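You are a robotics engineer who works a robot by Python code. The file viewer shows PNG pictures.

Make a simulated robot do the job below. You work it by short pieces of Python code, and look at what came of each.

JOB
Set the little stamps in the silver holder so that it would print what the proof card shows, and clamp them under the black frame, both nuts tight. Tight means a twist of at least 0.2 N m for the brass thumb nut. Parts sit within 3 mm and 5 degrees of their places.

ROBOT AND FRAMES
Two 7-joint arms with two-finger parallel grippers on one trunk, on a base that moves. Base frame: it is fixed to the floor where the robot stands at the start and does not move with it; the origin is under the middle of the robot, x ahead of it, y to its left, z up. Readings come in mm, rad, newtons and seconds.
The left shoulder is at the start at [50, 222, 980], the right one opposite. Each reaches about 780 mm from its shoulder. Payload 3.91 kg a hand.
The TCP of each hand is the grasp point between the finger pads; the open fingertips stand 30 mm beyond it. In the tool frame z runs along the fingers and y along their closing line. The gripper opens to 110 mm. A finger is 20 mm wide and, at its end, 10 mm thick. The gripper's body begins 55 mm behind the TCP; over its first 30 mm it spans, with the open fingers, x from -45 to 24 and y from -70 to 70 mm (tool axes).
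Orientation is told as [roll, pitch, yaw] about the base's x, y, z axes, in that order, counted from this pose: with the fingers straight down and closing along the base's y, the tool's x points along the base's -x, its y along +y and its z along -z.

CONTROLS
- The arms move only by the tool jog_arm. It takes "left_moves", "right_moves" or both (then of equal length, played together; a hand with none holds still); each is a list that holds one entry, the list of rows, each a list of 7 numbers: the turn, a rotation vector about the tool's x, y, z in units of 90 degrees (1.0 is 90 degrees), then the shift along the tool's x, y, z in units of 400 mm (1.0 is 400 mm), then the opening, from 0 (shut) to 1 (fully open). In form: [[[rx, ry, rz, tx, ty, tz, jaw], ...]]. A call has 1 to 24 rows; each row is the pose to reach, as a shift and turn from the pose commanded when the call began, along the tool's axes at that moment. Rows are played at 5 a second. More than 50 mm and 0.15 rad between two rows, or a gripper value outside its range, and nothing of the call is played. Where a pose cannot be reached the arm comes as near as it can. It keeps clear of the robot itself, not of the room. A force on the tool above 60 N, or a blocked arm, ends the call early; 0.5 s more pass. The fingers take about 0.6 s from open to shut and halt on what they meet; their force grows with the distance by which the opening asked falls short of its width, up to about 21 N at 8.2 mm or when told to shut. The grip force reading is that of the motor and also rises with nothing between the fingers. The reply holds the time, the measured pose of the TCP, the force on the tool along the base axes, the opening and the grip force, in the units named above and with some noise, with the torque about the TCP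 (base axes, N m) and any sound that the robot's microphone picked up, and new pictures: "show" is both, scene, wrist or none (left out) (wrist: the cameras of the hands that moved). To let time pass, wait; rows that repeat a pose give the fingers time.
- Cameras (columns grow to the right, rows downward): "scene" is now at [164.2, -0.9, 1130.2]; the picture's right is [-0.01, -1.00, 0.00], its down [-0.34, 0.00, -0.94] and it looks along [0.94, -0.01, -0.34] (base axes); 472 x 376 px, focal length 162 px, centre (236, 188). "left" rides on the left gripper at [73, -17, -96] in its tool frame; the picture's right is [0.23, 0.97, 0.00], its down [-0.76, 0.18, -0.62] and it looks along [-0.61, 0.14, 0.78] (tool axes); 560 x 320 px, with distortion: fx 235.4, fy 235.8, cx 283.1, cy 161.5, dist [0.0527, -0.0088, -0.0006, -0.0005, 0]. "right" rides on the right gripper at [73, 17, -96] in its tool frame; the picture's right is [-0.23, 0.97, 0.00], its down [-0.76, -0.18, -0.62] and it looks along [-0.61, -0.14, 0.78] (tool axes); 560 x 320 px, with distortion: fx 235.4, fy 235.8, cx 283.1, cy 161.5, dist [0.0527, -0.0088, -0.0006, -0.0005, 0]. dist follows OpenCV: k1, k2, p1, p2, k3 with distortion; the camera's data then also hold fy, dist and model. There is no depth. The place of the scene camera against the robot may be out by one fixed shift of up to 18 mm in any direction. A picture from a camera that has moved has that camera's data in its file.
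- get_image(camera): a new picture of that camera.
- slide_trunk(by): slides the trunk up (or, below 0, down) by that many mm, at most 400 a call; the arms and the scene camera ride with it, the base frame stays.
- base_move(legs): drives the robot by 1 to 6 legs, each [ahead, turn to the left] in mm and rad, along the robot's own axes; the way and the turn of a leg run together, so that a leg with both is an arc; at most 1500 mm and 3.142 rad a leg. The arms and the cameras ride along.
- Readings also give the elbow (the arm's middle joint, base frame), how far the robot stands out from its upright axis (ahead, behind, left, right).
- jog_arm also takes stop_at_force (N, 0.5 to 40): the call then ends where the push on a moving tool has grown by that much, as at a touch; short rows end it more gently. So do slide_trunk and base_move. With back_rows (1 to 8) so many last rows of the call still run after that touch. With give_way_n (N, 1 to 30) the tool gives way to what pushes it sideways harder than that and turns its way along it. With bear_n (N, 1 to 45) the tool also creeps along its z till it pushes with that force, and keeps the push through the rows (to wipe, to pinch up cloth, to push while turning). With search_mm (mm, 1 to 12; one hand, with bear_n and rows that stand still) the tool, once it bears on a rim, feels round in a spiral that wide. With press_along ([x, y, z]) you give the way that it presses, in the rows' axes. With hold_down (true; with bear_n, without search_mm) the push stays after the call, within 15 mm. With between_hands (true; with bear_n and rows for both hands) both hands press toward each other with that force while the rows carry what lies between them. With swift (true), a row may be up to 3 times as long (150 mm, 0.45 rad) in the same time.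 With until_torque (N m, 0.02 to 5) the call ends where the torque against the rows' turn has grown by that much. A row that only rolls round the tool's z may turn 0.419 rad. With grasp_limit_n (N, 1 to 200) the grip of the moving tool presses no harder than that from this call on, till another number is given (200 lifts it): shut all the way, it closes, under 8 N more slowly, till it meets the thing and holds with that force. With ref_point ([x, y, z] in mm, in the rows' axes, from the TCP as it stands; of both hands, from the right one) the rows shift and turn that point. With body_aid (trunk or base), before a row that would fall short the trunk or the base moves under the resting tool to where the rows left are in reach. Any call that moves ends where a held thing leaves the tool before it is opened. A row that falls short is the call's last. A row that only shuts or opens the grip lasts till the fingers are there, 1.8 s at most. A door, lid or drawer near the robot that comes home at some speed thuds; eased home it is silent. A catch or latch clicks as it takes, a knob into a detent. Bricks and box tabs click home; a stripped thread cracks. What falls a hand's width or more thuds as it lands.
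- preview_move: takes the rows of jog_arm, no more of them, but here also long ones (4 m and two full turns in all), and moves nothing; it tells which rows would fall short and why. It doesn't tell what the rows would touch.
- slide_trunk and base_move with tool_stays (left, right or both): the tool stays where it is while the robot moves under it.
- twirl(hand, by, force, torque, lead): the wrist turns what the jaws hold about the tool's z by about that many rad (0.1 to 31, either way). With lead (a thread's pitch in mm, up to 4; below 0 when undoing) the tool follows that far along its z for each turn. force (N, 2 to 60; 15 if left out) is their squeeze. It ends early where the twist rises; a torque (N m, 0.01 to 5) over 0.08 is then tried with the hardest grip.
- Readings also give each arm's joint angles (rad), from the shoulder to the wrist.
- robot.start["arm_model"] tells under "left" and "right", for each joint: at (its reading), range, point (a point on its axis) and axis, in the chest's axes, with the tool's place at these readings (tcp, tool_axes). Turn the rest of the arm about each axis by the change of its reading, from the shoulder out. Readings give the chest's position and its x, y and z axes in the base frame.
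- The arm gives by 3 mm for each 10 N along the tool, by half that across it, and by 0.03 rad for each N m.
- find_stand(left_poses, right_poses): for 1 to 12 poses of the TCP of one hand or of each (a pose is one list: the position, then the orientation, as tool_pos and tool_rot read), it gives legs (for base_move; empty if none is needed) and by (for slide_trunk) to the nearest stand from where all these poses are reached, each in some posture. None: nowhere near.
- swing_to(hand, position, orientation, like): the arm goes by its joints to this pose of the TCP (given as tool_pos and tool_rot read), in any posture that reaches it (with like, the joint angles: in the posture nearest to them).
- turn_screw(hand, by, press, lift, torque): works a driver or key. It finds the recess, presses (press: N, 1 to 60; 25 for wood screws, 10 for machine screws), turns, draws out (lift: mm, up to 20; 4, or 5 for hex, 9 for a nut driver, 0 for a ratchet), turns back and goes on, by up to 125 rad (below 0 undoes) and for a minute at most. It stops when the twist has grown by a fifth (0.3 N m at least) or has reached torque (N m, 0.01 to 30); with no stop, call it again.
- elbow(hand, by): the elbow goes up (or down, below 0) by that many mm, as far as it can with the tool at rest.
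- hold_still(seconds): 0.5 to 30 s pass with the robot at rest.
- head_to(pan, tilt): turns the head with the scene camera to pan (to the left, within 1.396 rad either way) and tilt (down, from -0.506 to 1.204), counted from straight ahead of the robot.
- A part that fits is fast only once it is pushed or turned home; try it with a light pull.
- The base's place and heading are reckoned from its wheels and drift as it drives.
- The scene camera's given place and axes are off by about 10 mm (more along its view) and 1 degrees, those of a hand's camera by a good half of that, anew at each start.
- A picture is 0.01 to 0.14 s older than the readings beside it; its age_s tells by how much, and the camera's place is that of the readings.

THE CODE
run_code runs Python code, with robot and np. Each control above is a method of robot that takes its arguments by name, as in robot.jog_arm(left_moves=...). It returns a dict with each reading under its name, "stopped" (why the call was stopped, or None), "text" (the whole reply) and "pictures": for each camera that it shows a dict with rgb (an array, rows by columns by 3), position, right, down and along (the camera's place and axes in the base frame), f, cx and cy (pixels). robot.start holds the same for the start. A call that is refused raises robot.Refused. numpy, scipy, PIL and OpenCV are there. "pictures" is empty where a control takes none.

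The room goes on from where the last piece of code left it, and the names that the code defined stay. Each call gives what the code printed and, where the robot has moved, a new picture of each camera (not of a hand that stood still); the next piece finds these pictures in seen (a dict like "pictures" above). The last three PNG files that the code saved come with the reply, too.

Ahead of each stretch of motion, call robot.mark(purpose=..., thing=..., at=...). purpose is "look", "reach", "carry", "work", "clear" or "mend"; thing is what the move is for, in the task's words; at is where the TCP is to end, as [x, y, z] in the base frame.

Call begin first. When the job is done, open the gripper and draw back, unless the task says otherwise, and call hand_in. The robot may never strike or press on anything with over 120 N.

Request:
begin()

```text
The code runs in /workdir/runs/start0.
t: 0.0
left_tool_pos: [356.4, 189.5, 1124.3]
left_tool_rot: [0.001, 0.001, 0.002]
left_contact_force: [-0.3, -0.1, -0.6]
left_torque: [-0.01, 0.01, -0.02]
left_finger_gap: 110.0
left_grip_force: 0.1
left_joint angles: [2.524, 0.656, -1.756, 1.504, 2.325, -2.011, 0.951]
left_elbow: [197.2, 387.1, 1180.6]
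right_tool_pos: [325.2, -105.0, 1204.1]
right_tool_rot: [0.0, 0.001, -0.001]
right_contact_force: [0.2, 0.4, 0.5]
right_torque: [0.03, 0.01, -0.03]
right_finger_gap: 109.6
right_grip_force: 0.0
right_joint angles: [2.834, 0.276, -2.086, 1.175, -0.447, 2.011, -2.313]
right_elbow: [144.4, -287.2, 1256.3]
trunk travel left (down, up): [-222.0, 260.0]
robot x, y, heading: [-1.2, -2.6, -0.002]
stands out: [404.0, 293.0, 456.0, 361.0]
chest position: [0.4, -0.0, 979.4]
chest axes: [[1.0, 0.0, 0.0], [0.0, 1.0, 0.0], [0.0, 0.0, 1.0]]
head pan, tilt: [-0.007, 0.347]
at 0 s; pictures: scene, right, left
```

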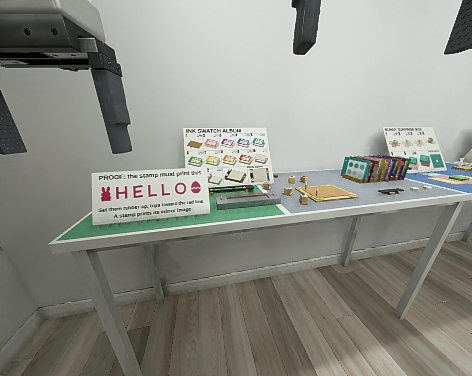

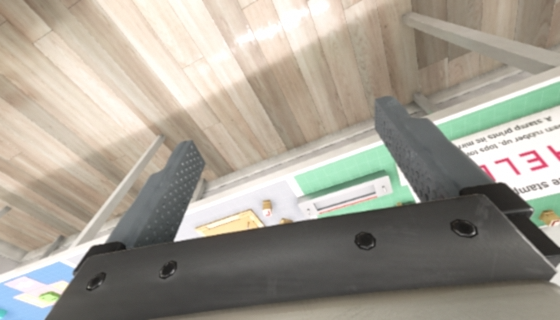

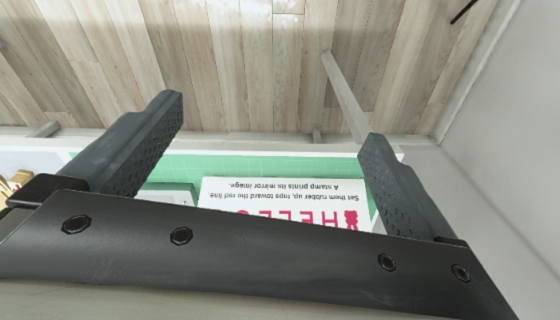

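```python
from PIL import Image
import cv2, json
s=robot.start
for k,v in s.items():
    if k not in('pictures','text'): print(k, v)
for c,p in s['pictures'].items():
    print(c,{k:v for k,v in p.items() if k!='rgb'})
def save(p,name,box=None,sc=3):
    im=Image.fromarray(np.asarray(p['rgb'] if isinstance(p,dict) else p).astype(np.uint8))
    if box: im=im.crop(box)
    im=im.resize((int(im.width*sc),int(im.height*sc)),Image.LANCZOS); im.save(name)
save(s['pictures']['scene'],'a.png',(80,110,400,260),5)
save(s['pictures']['right'],'b.png',(150,140,450,260),5)
```

```text
stopped None
t 0.0
left_tool_pos [356.4, 189.5, 1124.3]
left_tool_rot [0.001, 0.001, 0.002]
left_contact_force [-0.3, -0.1, -0.6]
left_torque [-0.01, 0.01, -0.02]
left_finger_gap 110.0
left_grip_force 0.1
left_joint angles [2.524, 0.656, -1.756, 1.504, 2.325, -2.011, 0.951]
left_elbow [197.2, 387.1, 1180.6]
right_tool_pos [325.2, -105.0, 1204.1]
right_tool_rot [0.0, 0.001, -0.001]
right_contact_force [0.2, 0.4, 0.5]
right_torque [0.03, 0.01, -0.03]
right_finger_gap 109.6
right_grip_force 0.0
right_joint angles [2.834, 0.276, -2.086, 1.175, -0.447, 2.011, -2.313]
right_elbow [144.4, -287.2, 1256.3]
trunk travel left (down, up) [-222.0, 260.0]
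robot x, y, heading [-1.2, -2.6, -0.002]
stands out [404.0, 293.0, 456.0, 361.0]
chest position [0.4, -0.0, 979.4]
chest axes [[1.0, 0.0, 0.0], [0.0, 1.0, 0.0], [0.0, 0.0, 1.0]]
head pan, tilt [-0.007, 0.347]
arm_model {'left': {'at': [2.52444, 0.65694, -1.75545, 1.505, 2.32425, -2.0101, 0.95155], 'range': [[-1.15192, 2.96706], [-0.40143, 2.56563], [-2.56563, 2.56563], [0.03491, 2.51327], [-2.86234, 2.86234], [-2.00713, 2.00713], [-3.00197, 3.00197]], 'point': [[50.0, 157.8, 0.0], [50.0, 222.2, 0.0], [90.9, 276.8, 57.7], [196.3, 388.4, 199.9], [253.3, 333.7, 251.4], [356.4, 189.5, 334.6], [356.3, 189.5, 279.6]], 'axis': [[0.0, -1.0, 0.0], [-0.8155, 0.0, 0.5787], [-0.4582, -0.6107, -0.6458], [0.7368, 0.1454, -0.6603], [-0.5262, 0.7366, -0.425], [-0.8137, -0.5812, 0.0002], [0.0003, -0.0002, 1.0]], 'slides': [False, False, False, False, False, False, False], 'tcp': [356.3, 189.5, 144.6], 'tool_axes': [[-1.0, -0.001, 0.0003], [-0.001, 1.0, 0.0002], [-0.0003, 0.0002, -1.0]]}, 'right': {'at': [2.83511, 0.27611, -2.08567, 1.17426, -0.44611, 2.00992, -2.31204], 'range': [[-1.15192, 2.96706], [-0.40143, 2.56563], [-2.56563, 2.56563], [0.03491, 2.51327], [-2.86234, 2.86234], [-2.00713, 2.00713], [-3.00197, 3.00197]], 'point': [[50.0, -157.8, 0.0], [50.0, -222.2, 0.0], [75.9, -246.6, 81.9], [147.2, -286.6, 274.5], [204.7, -236.6, 330.1], [324.4, -106.0, 413.5], [324.4, -105.9, 358.5]], 'axis': [[0.0, -1.0, 0.0], [0.9534, 0.0, -0.3017], [0.2902, -0.2726, 0.9173], [-0.7893, 0.4737, 0.3905], [0.6111, 0.6671, 0.426], [-0.7374, 0.6754, 0.0002], [0.0005, 0.0008, -1.0]], 'slides': [False, False, False, False, False, False, False], 'tcp': [324.5, -105.8, 223.5], 'tool_axes': [[-1.0, 0.0003, -0.0005], [0.0003, 1.0, 0.0008], [0.0005, 0.0008, -1.0]]}}
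scene {'position': array([ 1.6420e+02, -9.0000e-01,  1.1302e+03]), 'right': array([-0.0076, -1.    ,  0.    ]), 'down': array([-0.3402,  0.0026, -0.9403]), 'along': array([ 0.9403, -0.0072, -0.3402]), 'f': 161.9, 'cx': 236.0, 'cy': 188.0, 'age_s': 0.015}
right {'position': array([ 251.9,  -88.6, 1298.1]), 'right': array([2.266e-01, 9.740e-01, 7.000e-04]), 'down': array([ 0.7618, -0.1776,  0.6231]), 'along': array([ 0.607 , -0.1407, -0.7822]), 'f': 235.4, 'cx': 283.1, 'cy': 161.5, 'fy': 235.8, 'dist': array([ 0.0527, -0.0088, -0.0006, -0.0005,  0.    ]), 'model': 'radial', 'age_s': 0.022}
left {'position': array([ 283.9,  172.5, 1218.5]), 'right': array([-2.295e-01,  9.733e-01, -3.000e-04]), 'down': array([0.762 , 0.1797, 0.6221]), 'along': array([ 0.6055,  0.1425, -0.7829]), 'f': 235.4, 'cx': 283.1, 'cy': 161.5, 'fy': 235.8, 'dist': array([ 0.0527, -0.0088, -0.0006, -0.0005,  0.    ]), 'model': 'radial', 'age_s': 0.018}
at 0 s; pictures: a.png, b.png
```

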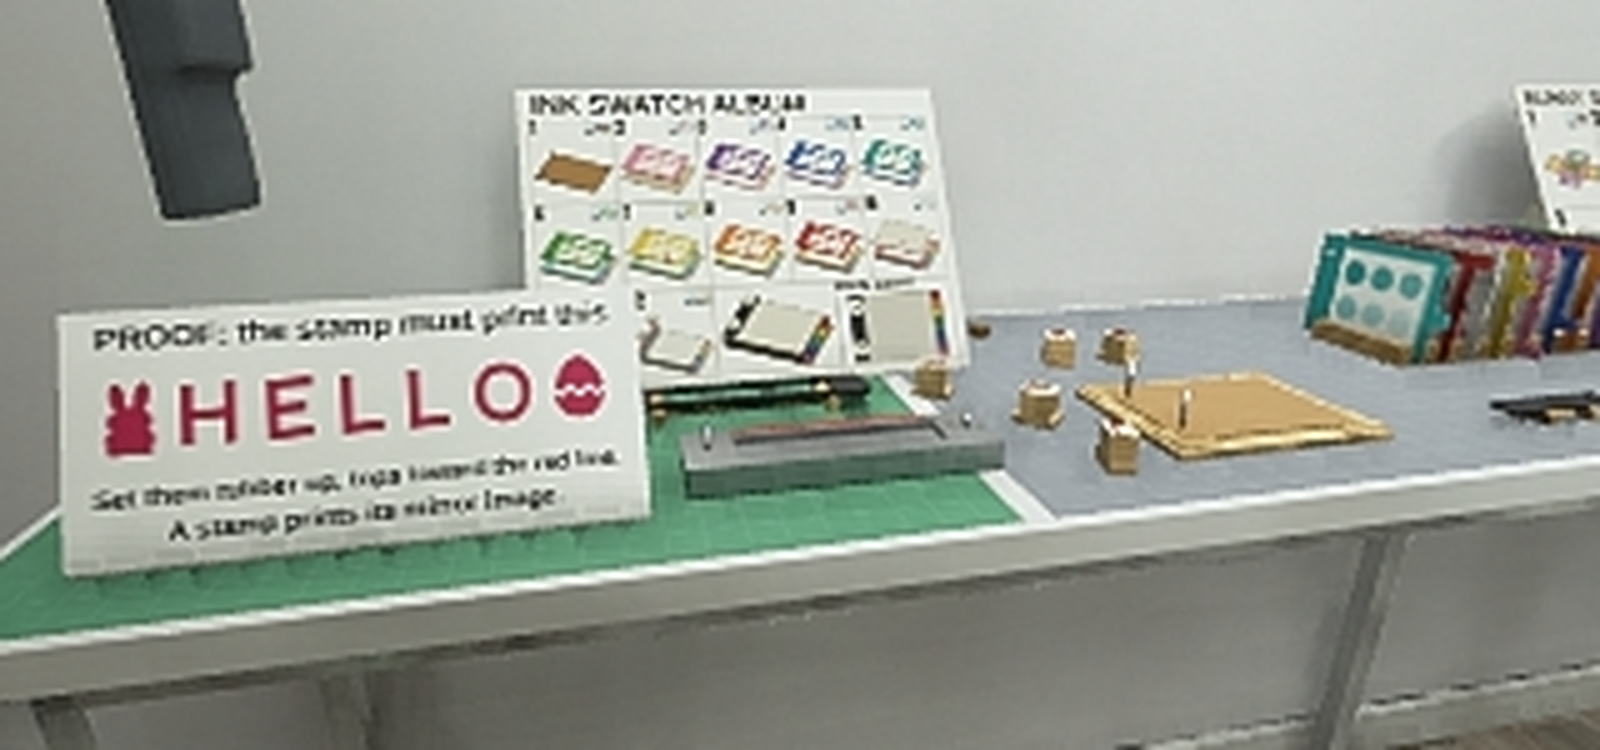

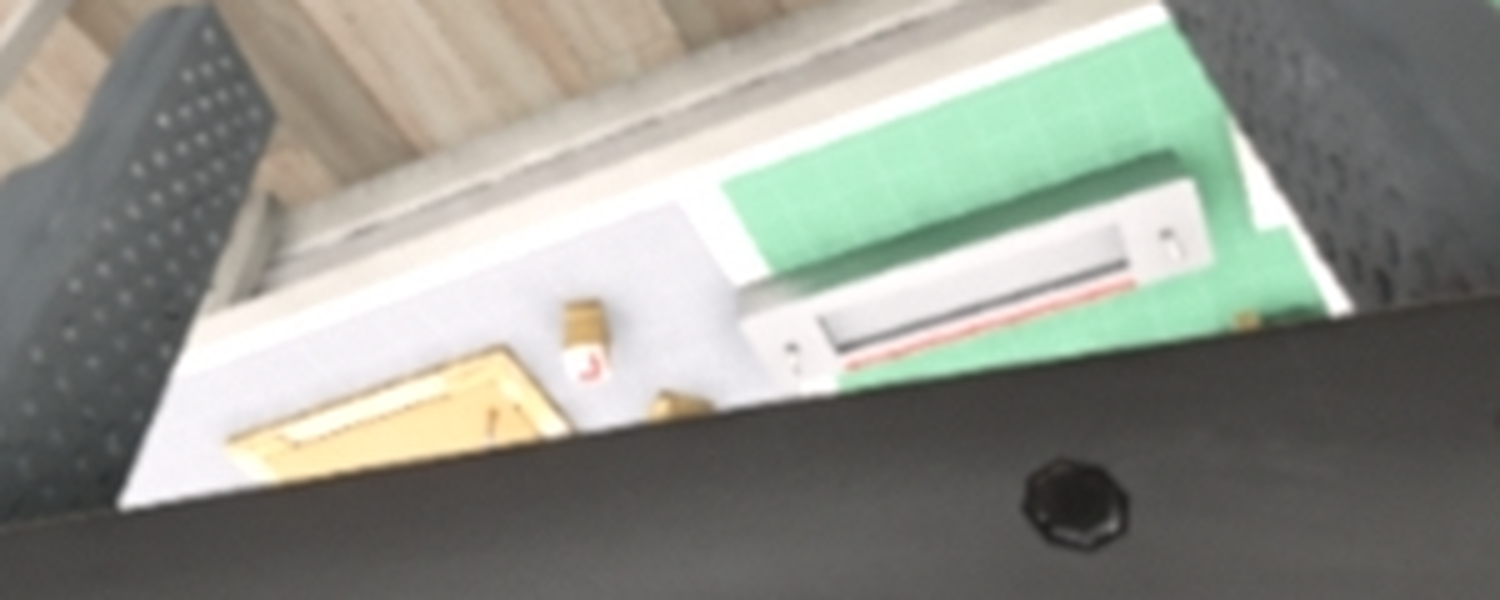

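```python
def ray(p,u,v):
    f=p['f'];fy=p.get('fy',f)
    if 'dist' in p:
        K=np.array([[f,0,p['cx']],[0,fy,p['cy']],[0,0,1.]])
        x,y=cv2.undistortPoints(np.array([[[u,v]]],float),K,np.array(p['dist'],float))[0,0]
    else: x,y=(u-p['cx'])/f,(v-p['cy'])/fy
    d=np.array(p['along'])+x*np.array(p['right'])+y*np.array(p['down'])
    return np.array(p['position'],float),d/np.linalg.norm(d)
def onz(p,u,v,z):
    o,d=ray(p,u,v); return o+d*(z-o[2])/d[2]
def tri(obs):
    A=np.zeros((3,3));b=np.zeros(3);rs=[]
    for p,u,v in obs:
        o,d=ray(p,u,v);M=np.eye(3)-np.outer(d,d);A+=M;b+=M@o;rs.append((o,M))
    X=np.linalg.solve(A,b)
    return X,[round(float(np.linalg.norm(M@(X-o))),1) for o,M in rs]
def proj(p,X):
    X=np.atleast_2d(np.array(X,float))-np.array(p['position'])
    z=X@np.array(p['along']);x=X@np.array(p['right'])/z;y=X@np.array(p['down'])/z
    if 'dist' in p:
        k1,k2,p1,p2,k3=p['dist'];r2=x*x+y*y;c=1+k1*r2+k2*r2*r2+k3*r2**3
        x,y=x*c+2*p1*x*y+p2*(r2+2*x*x),y*c+p1*(r2+2*y*y)+2*p2*x*y
    return np.c_[p['cx']+p['f']*x,p['cy']+p.get('fy',p['f'])*y]
np.set_printoptions(precision=3,suppress=True)
S0,R0,L0=[s['pictures'][k] for k in('scene','right','left')]
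print(tri([(S0,221.4,200),(R0,383.5,187)]))
print(tri([(S0,273.4,196.3),(R0,308.6,209.6)]))
print(tri([(S0,303.6,194.5),(R0,267,213)]))
print('mat corner',tri([(S0,285,214),(R0,294.5,176.5)]))
for z in (850,):
  for n,uv in dict(tl=(50,243),e1=(283,216.5),e2=(400,202),e3=(470,193.5),back=(290,172.5),back2=(340,169.5),card1=(93,225),card2=(210,213),leg=(402,318)).items(): print(n,onz(S0,*uv,z), onz(S0,*uv,0))
save(S0,'a.png',None,3)
save(L0,'b.png',(0,120,420,260),4)
```

```text
(array([691.259,  49.79 , 895.877]), [3.2, 3.2])
(array([ 727.456, -138.931,  896.688]), [7.9, 7.9])
(array([ 695.186, -238.552,  915.673]), [6.1, 6.1])
mat corner (array([ 621.934, -153.693,  879.779]), [7.5, 7.5])
tl [518.238 484.429 850.   ] [1592.227 1956.697    0.   ]
e1 [ 650.775 -165.479  850.   ] [2126.825 -664.739    0.   ]
e2 [ 764.593 -678.911  850.   ] [ 2585.913 -2735.69      0.   ]
e3 [  855.213 -1094.5     850.   ] [ 2951.433 -4411.986     0.   ]
back [1250.98  -382.808  850.   ] [ 4547.78  -1541.346     0.   ]
back2 [1337.099 -783.243  850.   ] [ 4895.144 -3156.518     0.   ]
card1 [602.988 441.619 850.   ] [1934.073 1784.02     0.   ]
card2 [677.376  87.879 850.   ] [2234.12   357.195    0.   ]
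leg [ 332.883 -264.524  850.   ] [  844.593 -1064.24      0.   ]
at 0 s; pictures: a.png, b.png
```

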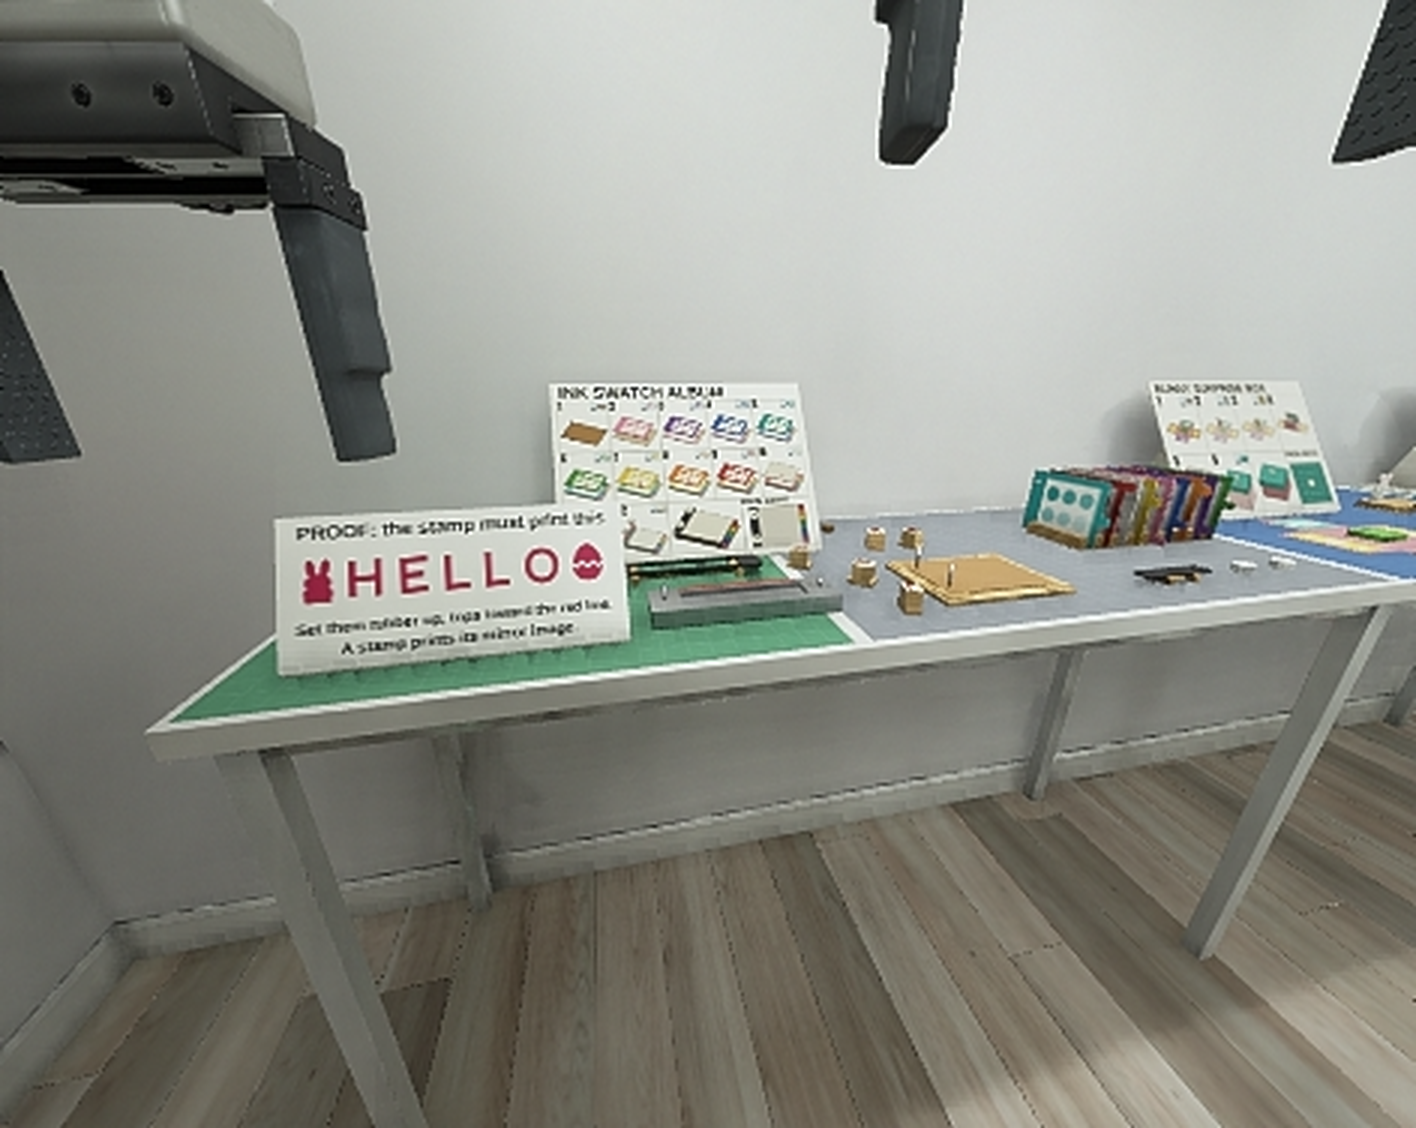

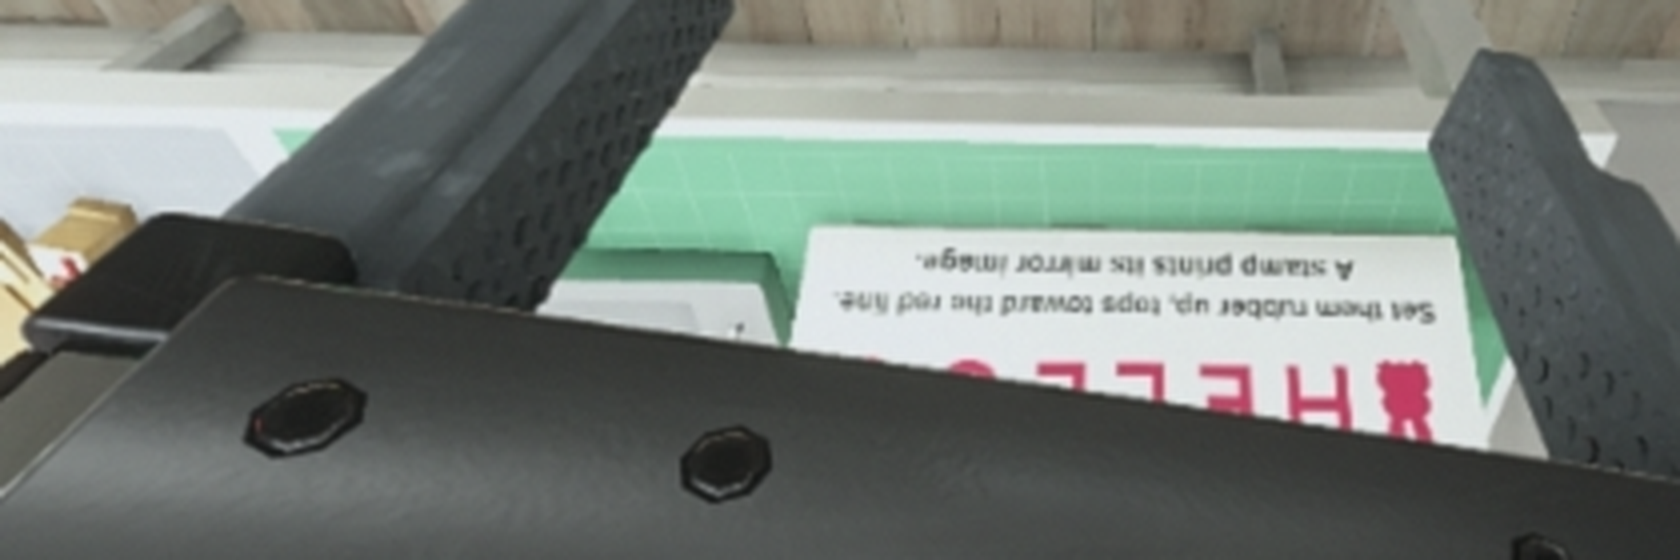

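```python
from scipy.spatial.transform import Rotation as Rot
th=0.21;n=np.array([np.cos(th),np.sin(th)]);t=np.array([-np.sin(th),np.cos(th)])
def c5(x,y): return (x/5+80,y/5+110)
for nm,uv in dict(s1=c5(1118,470),s2=c5(1038,422),s3=c5(1058,364),s4=c5(1120,362),s5=c5(933,396),nut=c5(978,334),fr_r=c5(868,400),fr_l=c5(650,415),nut2=c5(695,412),h1=c5(688,497),h2=c5(1003,468),c1=c5(65,575),c2=c5(650,517),alb=c5(968,368),edge=(283,216.5),edge2=(50,243),edge3=(470,193.5),back=(290,172.5)).items():
    P=onz(S0,*uv,872);print(nm,P,round(P[:2]@n),round(P[:2]@t))
print(robot.get_image(camera='scene').keys())
```

```text
s1 [ 702.808 -253.948  872.   ] 634 -395
s2 [ 796.702 -223.824  872.   ] 733 -385
s3 [ 954.309 -293.005  872.   ] 872 -486
s4 [ 960.492 -359.49   872.   ] 864 -552
s5 [ 860.585 -146.809  872.   ] 811 -323
nut [1066.91  -237.352  872.   ] 994 -455
fr_r [850.602 -85.943 872.   ] 814 -261
fr_l [815.235 106.42  872.   ] 820 -66
nut2 [822.029  68.193 872.   ] 818 -105
h1 [662.377  58.465 872.   ] 660 -81
h2 [ 706.863 -170.172  872.   ] 656 -314
c1 [568.537 406.874 872.   ] 641 279
c2 [634.386  80.522 872.   ] 637 -53
alb [ 941.955 -197.446  872.   ] 880 -389
edge [ 612.572 -152.557  872.   ] 567 -277
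edge2 [490.44  446.323 872.   ] 573 334
edge3 [  800.958 -1008.635   872.   ] 573 -1153
back [1165.651 -352.823  872.   ] 1066 -588
dict_keys(['stopped', 'text', 'taken', 'pictures'])
at 0 s; pictures: none, as the robot has not moved
```

```python
robot.mark(purpose='look',thing='stamps, holder, frame and nuts on the table',at=[325,-105,1444])
r=robot.slide_trunk(by=240)
r=robot.head_to(pan=0.0,tilt=0.8)
print(r['text'])
S1=r['pictures']['scene']
save(S1,'a.png',None,3)
save(S1,'b.png',(90,70,370,190),6)
```

```text
t: 4.7
left_tool_pos: [357.2, 190.0, 1363.7]
left_tool_rot: [0.001, 0.001, 0.002]
left_contact_force: [-0.1, -0.8, 0.1]
left_torque: [0.04, 0.01, 0.06]
left_finger_gap: 110.0
left_grip_force: 0.1
left_joint angles: [2.525, 0.656, -1.756, 1.503, 2.325, -2.011, 0.951]
left_elbow: [199.7, 387.2, 1419.5]
right_tool_pos: [324.6, -105.8, 1444.3]
right_tool_rot: [0.0, 0.001, -0.001]
right_contact_force: [0.3, -0.1, -0.2]
right_torque: [0.02, -0.01, -0.03]
right_finger_gap: 109.6
right_grip_force: 0.1
right_joint angles: [2.836, 0.274, -2.086, 1.171, -0.445, 2.012, -2.314]
right_elbow: [147.4, -286.9, 1492.4]
trunk travel left (down, up): [-462.0, 20.0]
robot x, y, heading: [-1.2, -2.6, -0.002]
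stands out: [404.0, 293.0, 456.0, 361.0]
chest position: [1.2, -0.4, 1219.7]
chest axes: [[1.0, 0.0, 0.0], [0.0, 1.0, 0.0], [0.0, 0.0, 1.0]]
head pan, tilt: [0.0, 0.801]
at 5 s; pictures: scene, right, left, a.png, b.png
```

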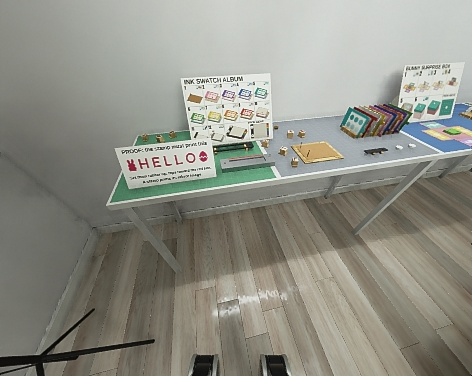

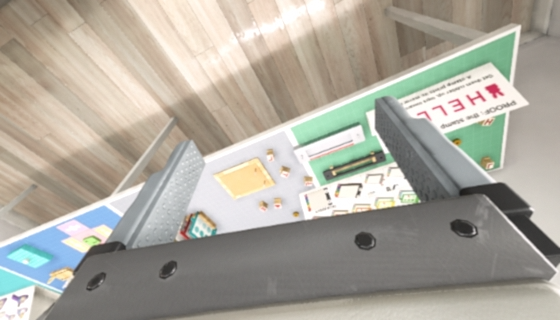

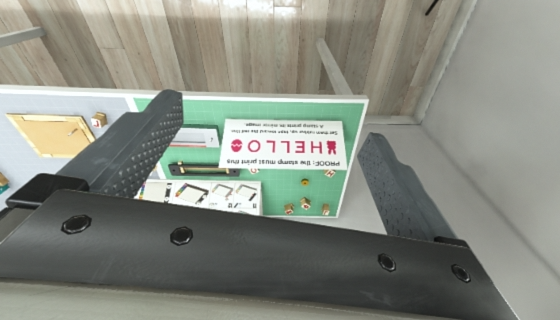

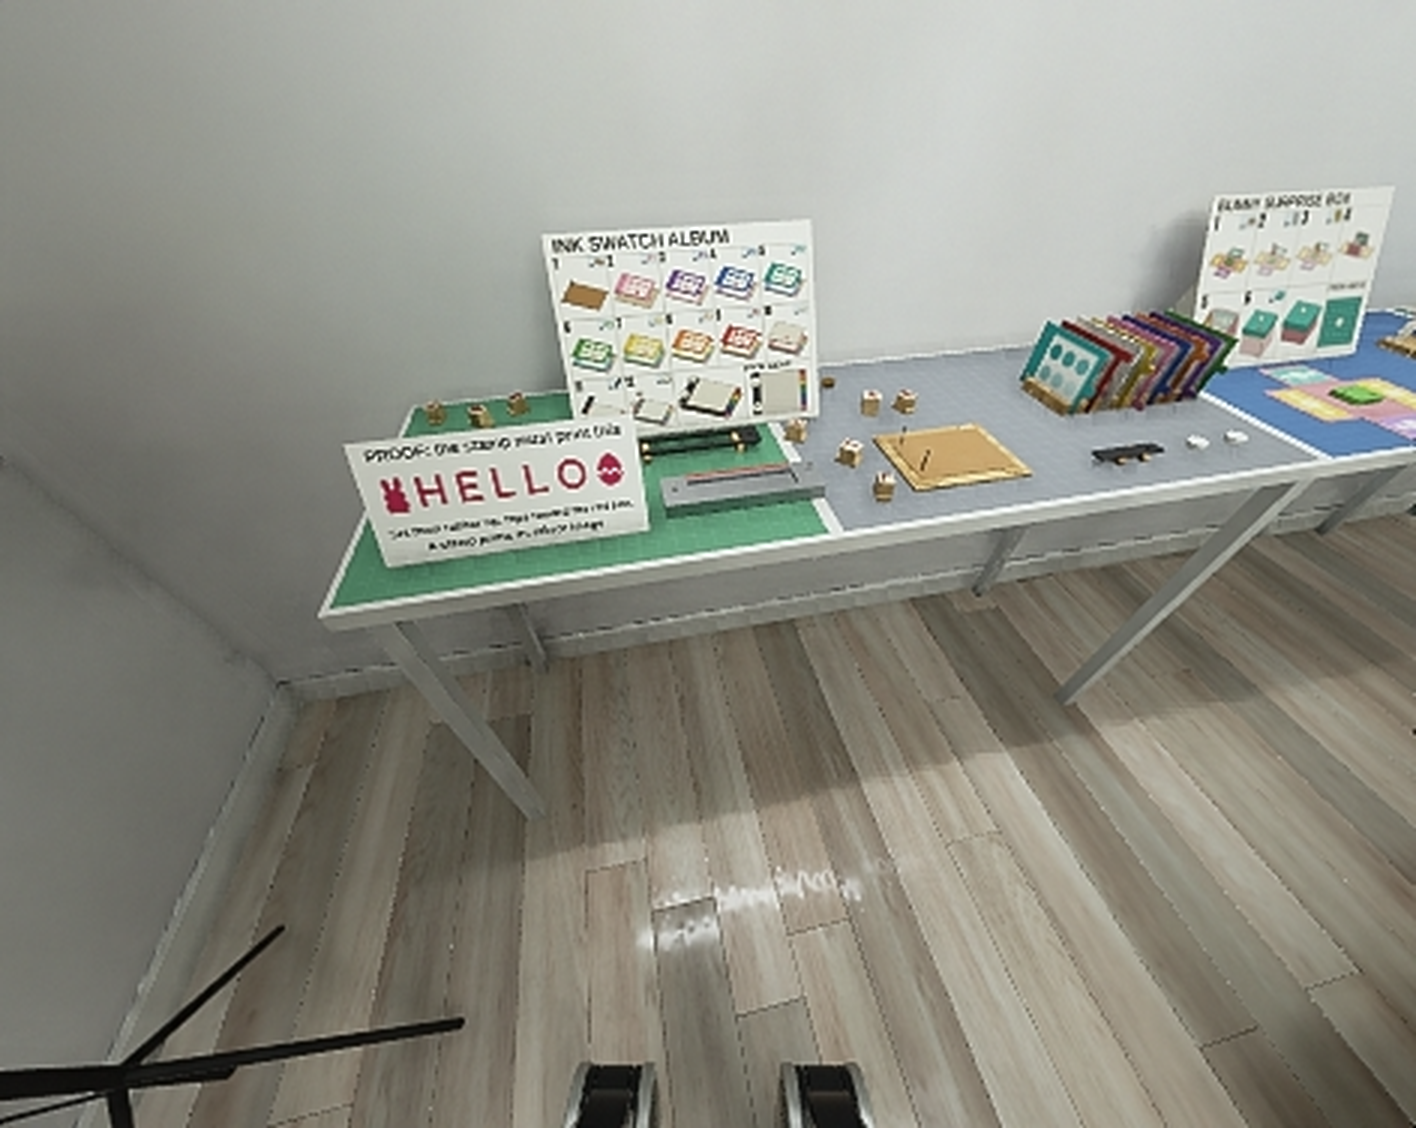

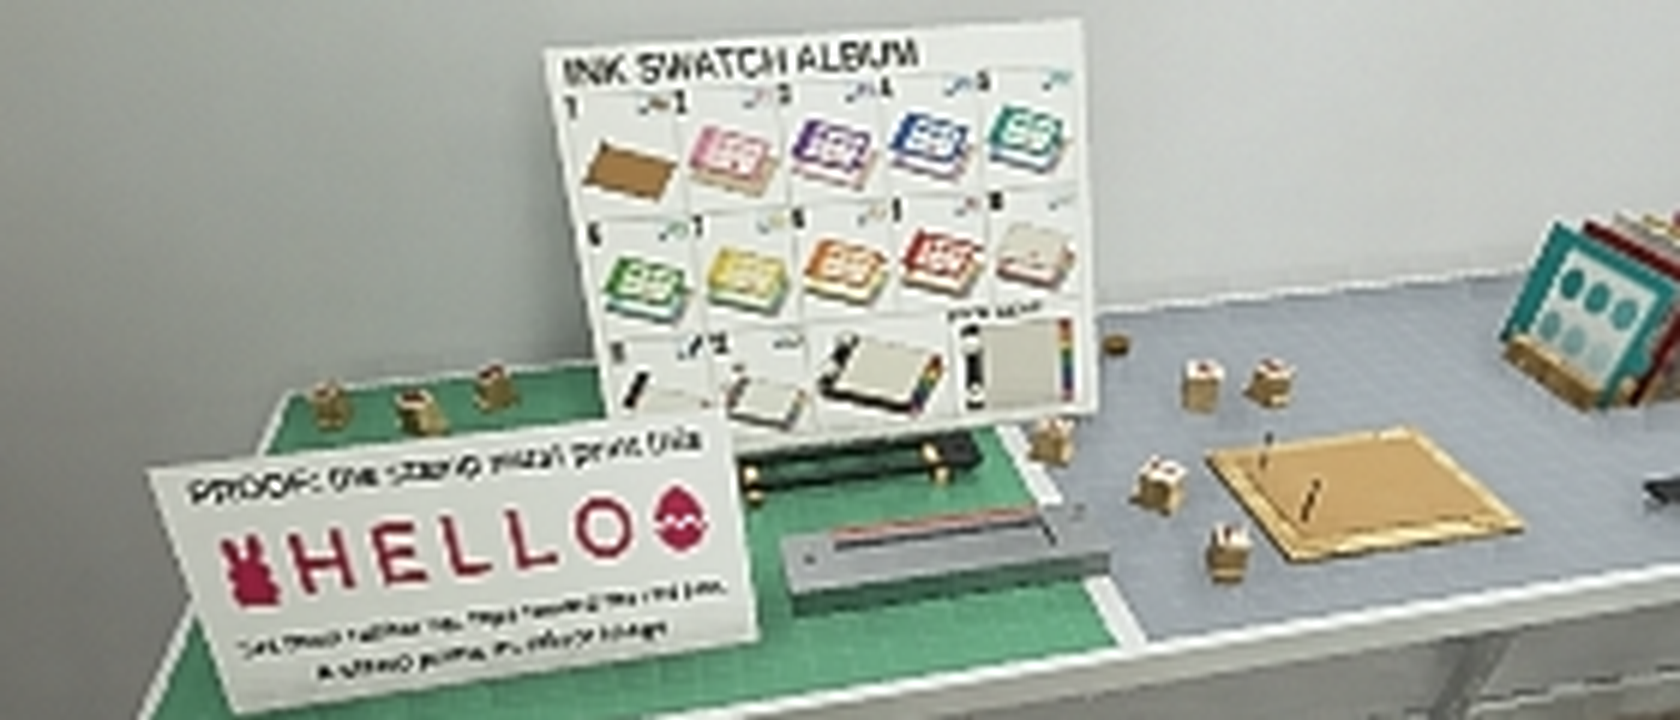

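```python
def avg(cam,k=6):
    ps=[robot.get_image(camera=cam)['pictures'][cam] for _ in range(k)]
    p=dict(ps[-1]);p['rgb']=np.mean([q['rgb'].astype(float) for q in ps],0)
    for key in('position','right','down','along'): p[key]=np.mean([q[key] for q in ps],0)
    return p
L1=avg('left');R1=avg('right');S1=avg('scene')
save(L1,'a.png',(140,100,380,235),7)
save(R1,'b.png',(240,110,400,230),9)
save(R1,'c.png',(400,50,540,190),8)
print({k:v for k,v in S1.items() if k!='rgb'})
```

```text
{'position': array([ 143.6,    0. , 1317. ]), 'right': array([-0., -1.,  0.]), 'down': array([-0.718,  0.   , -0.697]), 'along': array([ 0.697, -0.   , -0.718]), 'f': 161.9, 'cx': 236.0, 'cy': 188.0, 'age_s': 0.046}
at 5 s; pictures: a.png, b.png, c.png
```

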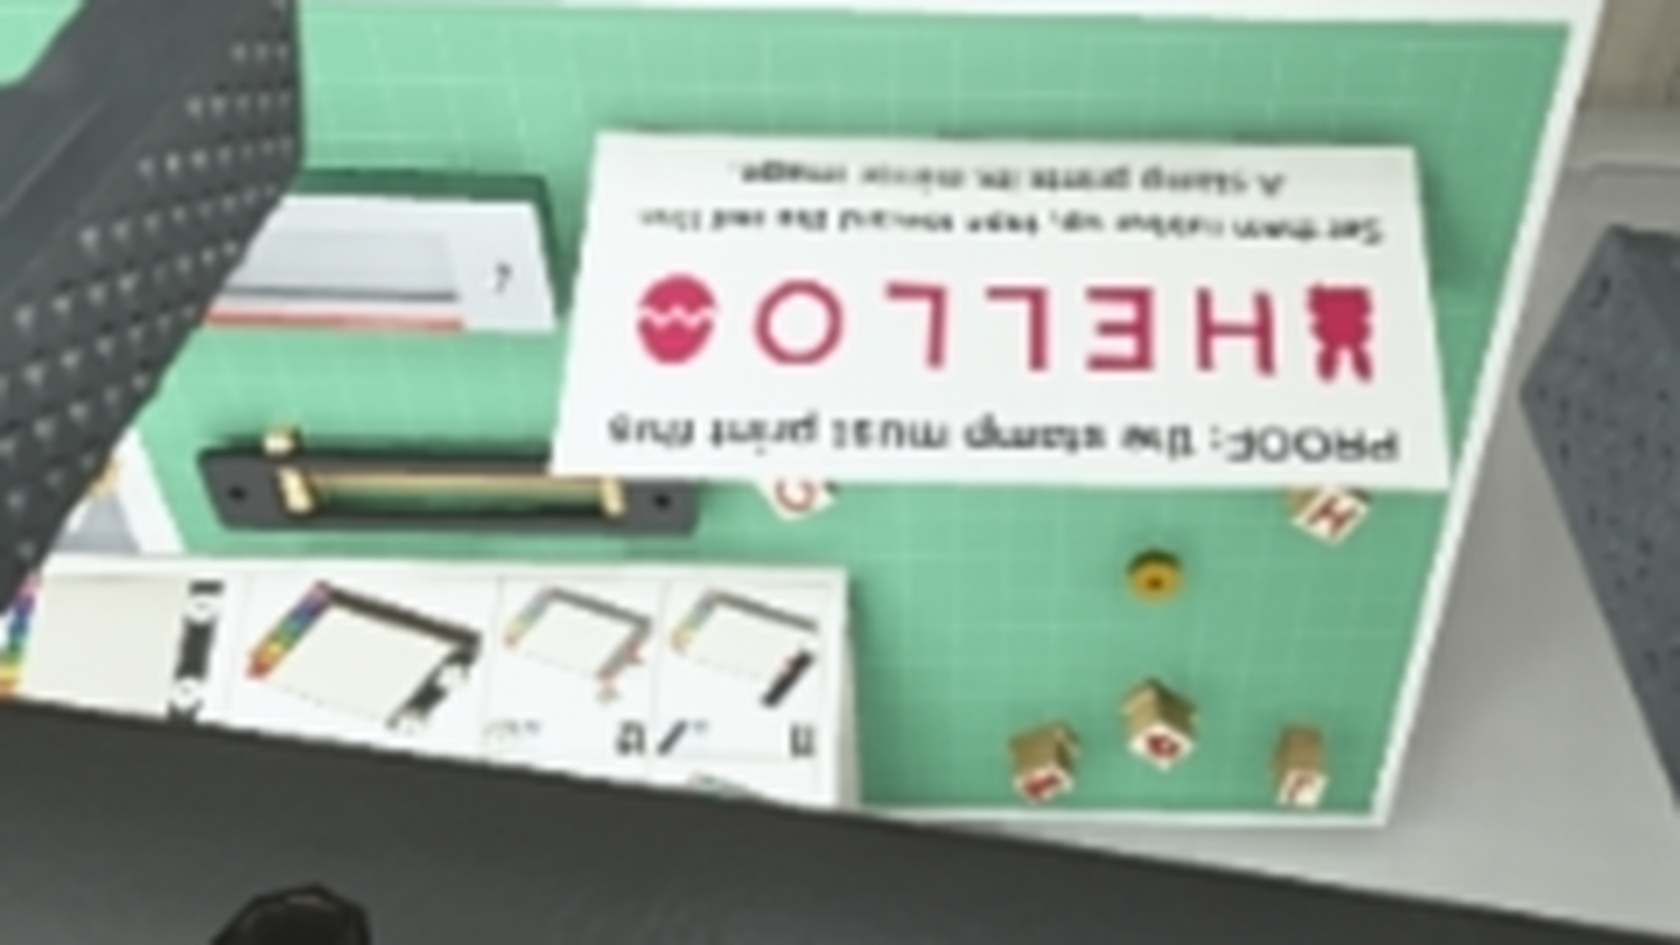

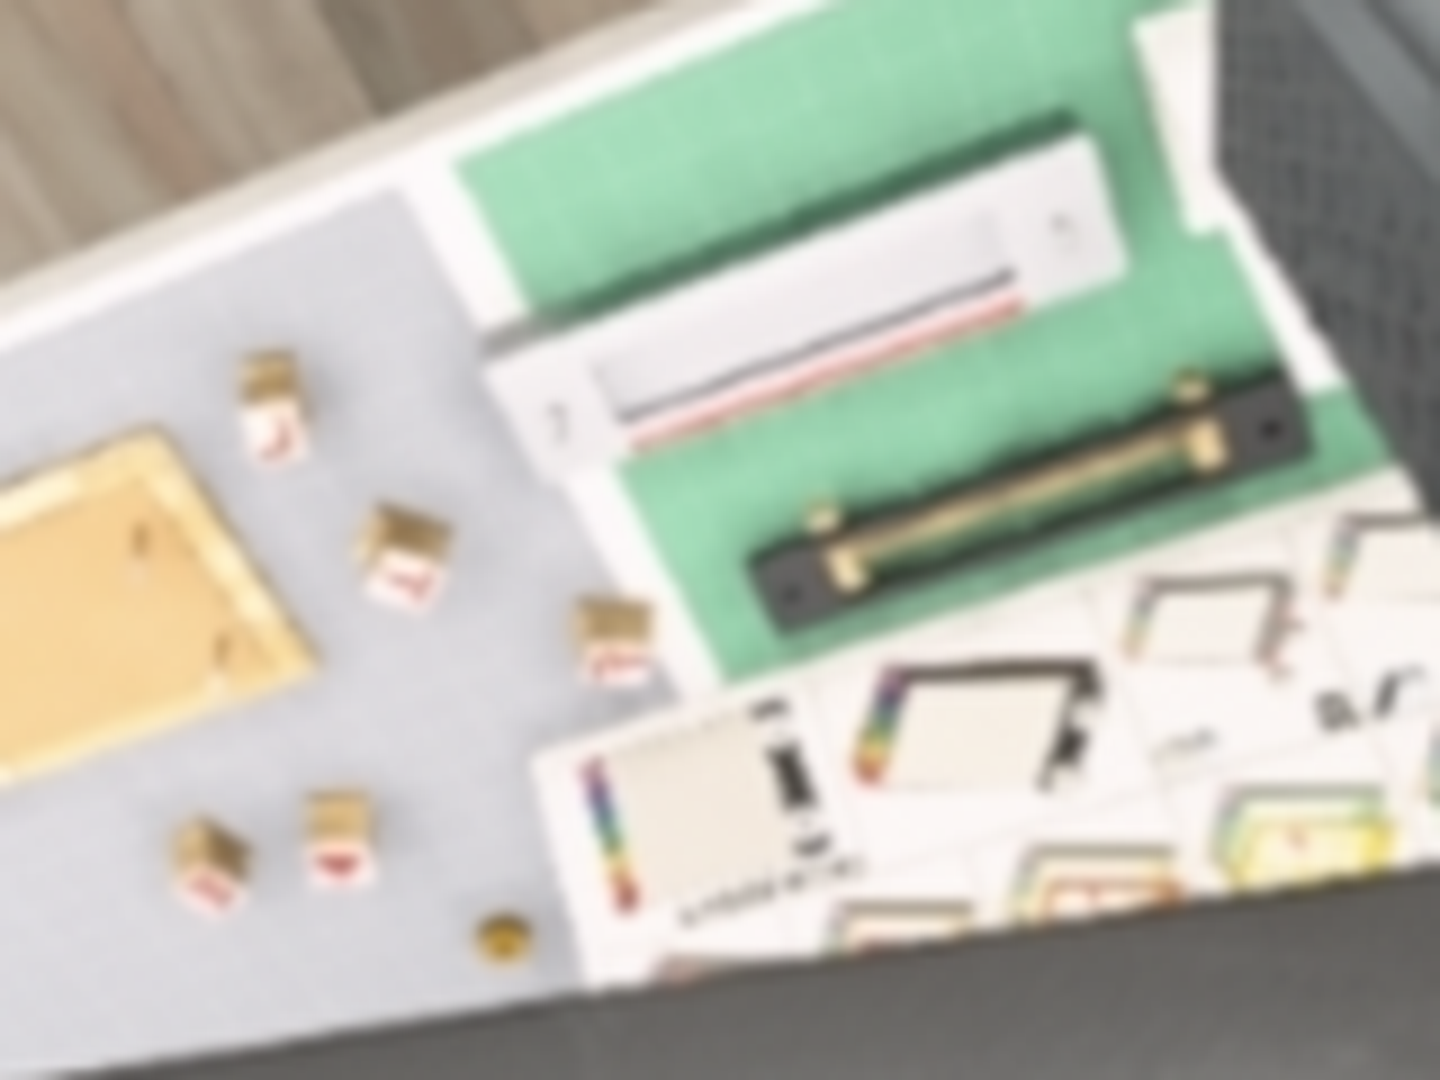

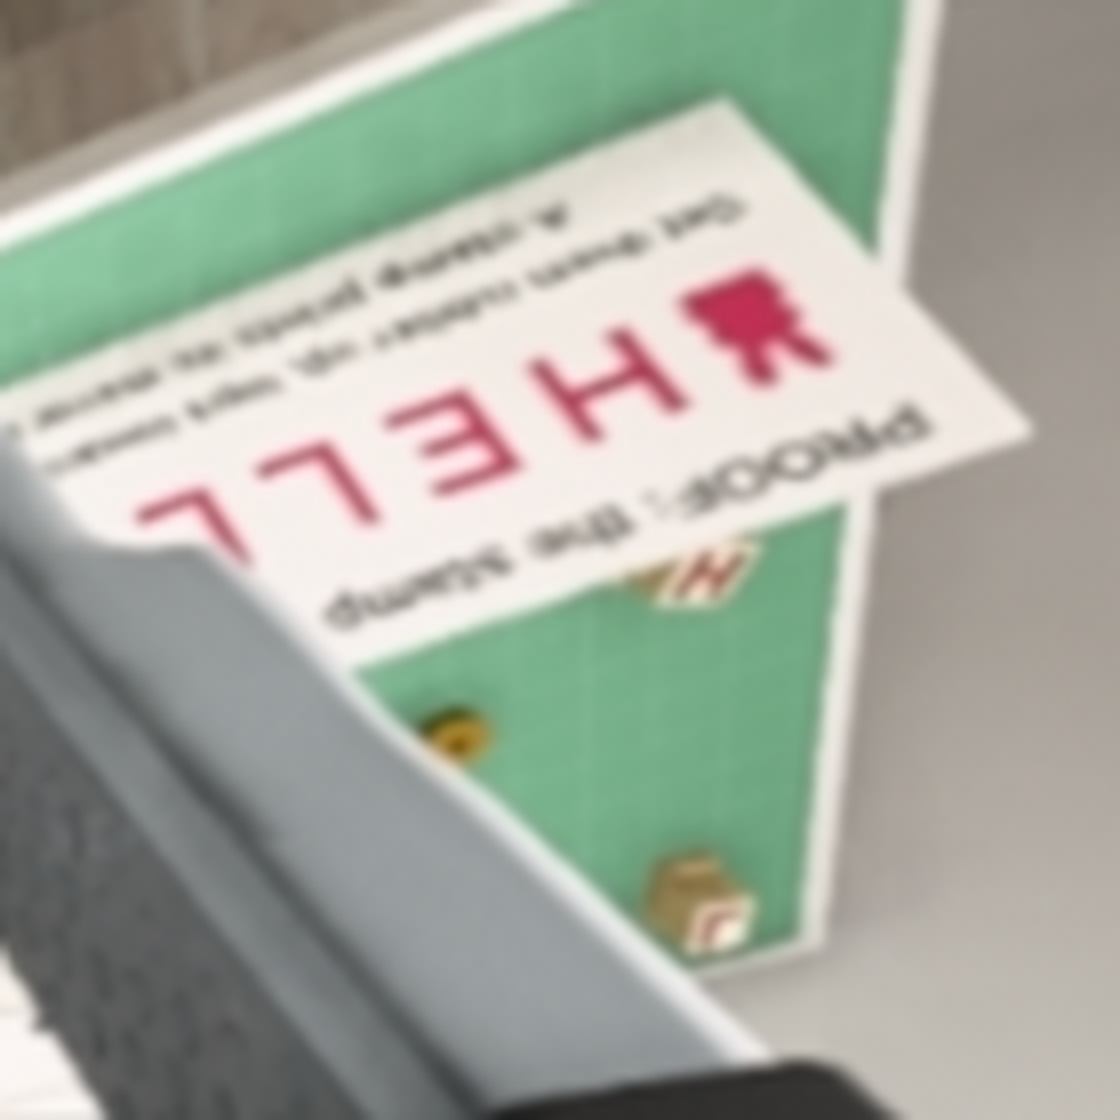

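```python
def nt(P): return np.array([P[:2]@n,P[:2]@t,P[2]]).round(0)
La=lambda x,y:(L1,x/7+140-.5,y/7+100-.5)
Rb=lambda x,y:(R1,x/9+240-.5,y/9+110-.5)
Rc=lambda x,y:(R1,x/8+400-.5,y/8+50-.5)
Sb=lambda x,y:(S1,x/6+90-.5,y/6+70-.5)
Sa=lambda x,y:(S1,x/3-.5,y/3-.5)
S0a=lambda x,y:(S0,x/3-.5,y/3-.5)
pts={'nutL':[La(1155,578),Rc(460,740)],'H':[La(1330,516),Rc(710,572)],'L_left':[La(1302,785),Rc(720,925),Sb(326,388)],
'egg':[La(1162,745),Sb(414,399)],'bunny':[La(1043,783),Sb(490,373)],
'cardTL':[La(1450,490),Rc(1036,432),Sb(146,468),S0a(276,520)],'cardTR':[La(550,472),Sb(724,410),S0a(620,503)],'cardBR':[La(600,131),Rb(1135,22),Sb(758,638)],'cardBL':[La(1413,148),Rc(725,96),Sb(236,713)],
'frame holeL':[La(662,499),Rb(1272,430)],'frame holeR':[La(238,492),Rb(793,595)],
'studL':[La(503,268),Rb(1062,222),Sb(811,560)],
'nutR':[Rb(503,942),Sb(1116,342)],'albTR':[Sb(1081,18),S0a(798,383)],'albTL':[Sb(543,50),S0a(549,384)],'albBR':[Rb(532,750),Sb(1097,412)],'albBL':[La(847,568),Sb(612,455)],
'E':[Rb(212,890),Sb(1272,366)],'heart':[Rb(340,865),Sb(1203,370)],'F':[Rb(615,662),Sb(1052,425)],'L':[Rb(408,582),Sb(1163,467)],'J':[Rb(275,432),Sb(1230,535)],
'stand tip':[Sa(283,928),(L1,427,12),(L0,452,22)],
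'tablecorner':[Sa(320,613),S0a(147,733),(L1,367,96),(R1,520,25)],
}
for k,o in pts.items():
    X,e=tri(o);print(k,X.round(0),nt(X),e)
print('O',nt(onz(*La(797,492),900)))
for k,uv in dict(legL=(540,818),legR=(1065,702),corner=(280,690),wall=(90,1110),tip=(463,1023),hub=(120,1075)).items(): X=onz(*Sa(*uv),0);print(k,X.round(0),nt(X))
save(S1,'a.png',(0,290,330,376),5)
```

```text
nutL [830. 379. 857.] [891. 198. 857.] [3.9, 3.9]
H [757. 443. 871.] [833. 276. 871.] [2.6, 2.6]
L_left [909. 469. 913.] [986. 269. 913.] [10.4, 6.1, 6.1]
egg [881. 387. 920.] [942. 195. 920.] [6.4, 6.4]
bunny [921. 336. 922.] [971. 137. 922.] [7.2, 7.2]
cardTL [ 623.  413. 1013.] [ 696.  274. 1013.] [4.4, 6.5, 5.7, 1.6]
cardTR [ 689.   97. 1014.] [ 694.  -49. 1014.] [7.0, 5.0, 3.6]
cardBR [634.  84. 875.] [637. -50. 875.] [9.0, 4.2, 5.6]
cardBL [564. 401. 877.] [635. 274. 877.] [6.4, 6.9, 4.3]
frame holeL [831. 132. 863.] [840. -44. 863.] [5.8, 5.8]
frame holeR [871. -63. 866.] [ 839. -243.  866.] [7.3, 7.3]
studL [696.  52. 894.] [691. -94. 894.] [10.0, 3.5, 6.7]
nutR [1031. -222.  903.] [ 962. -432.  903.] [2.0, 2.0]
albTR [1102. -167. 1142.] [1043. -393. 1142.] [1.6, 1.6]
albTL [1009.  253. 1139.] [1039.   37. 1139.] [0.5, 0.5]
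albBR [ 918. -187.  894.] [ 859. -374.  894.] [3.0, 3.0]
albBL [811. 215. 909.] [838.  41. 909.] [8.3, 8.3]
E [ 939. -335.  925.] [ 848. -524.  925.] [3.0, 3.0]
heart [ 942. -278.  920.] [ 863. -468.  920.] [2.8, 2.8]
F [ 853. -139.  917.] [ 805. -313.  917.] [0.6, 0.6]
L [ 788. -212.  920.] [ 726. -372.  920.] [2.9, 2.9]
J [ 709. -244.  914.] [ 642. -387.  914.] [2.7, 2.7]
stand tip [297. 896.  67.] [478. 814.  67.] [11.6, 10.8, 1.3]
tablecorner [485. 439. 878.] [566. 328. 878.] [7.3, 3.6, 8.2, 8.8]
O [795.  27. 900.]
legL [538. 426.   0.] [615. 304.   0.]
legR [  857. -1056.     0.] [  618. -1211.     0.]
corner [ 897. 1299.    0.] [1148. 1084.    0.]
wall [  49. 1121.    0.] [ 281. 1086.    0.]
tip [163. 487.   0.] [261. 442.   0.]
hub [  93. 1104.    0.] [ 321. 1060.    0.]
at 5 s; pictures: a.png
```

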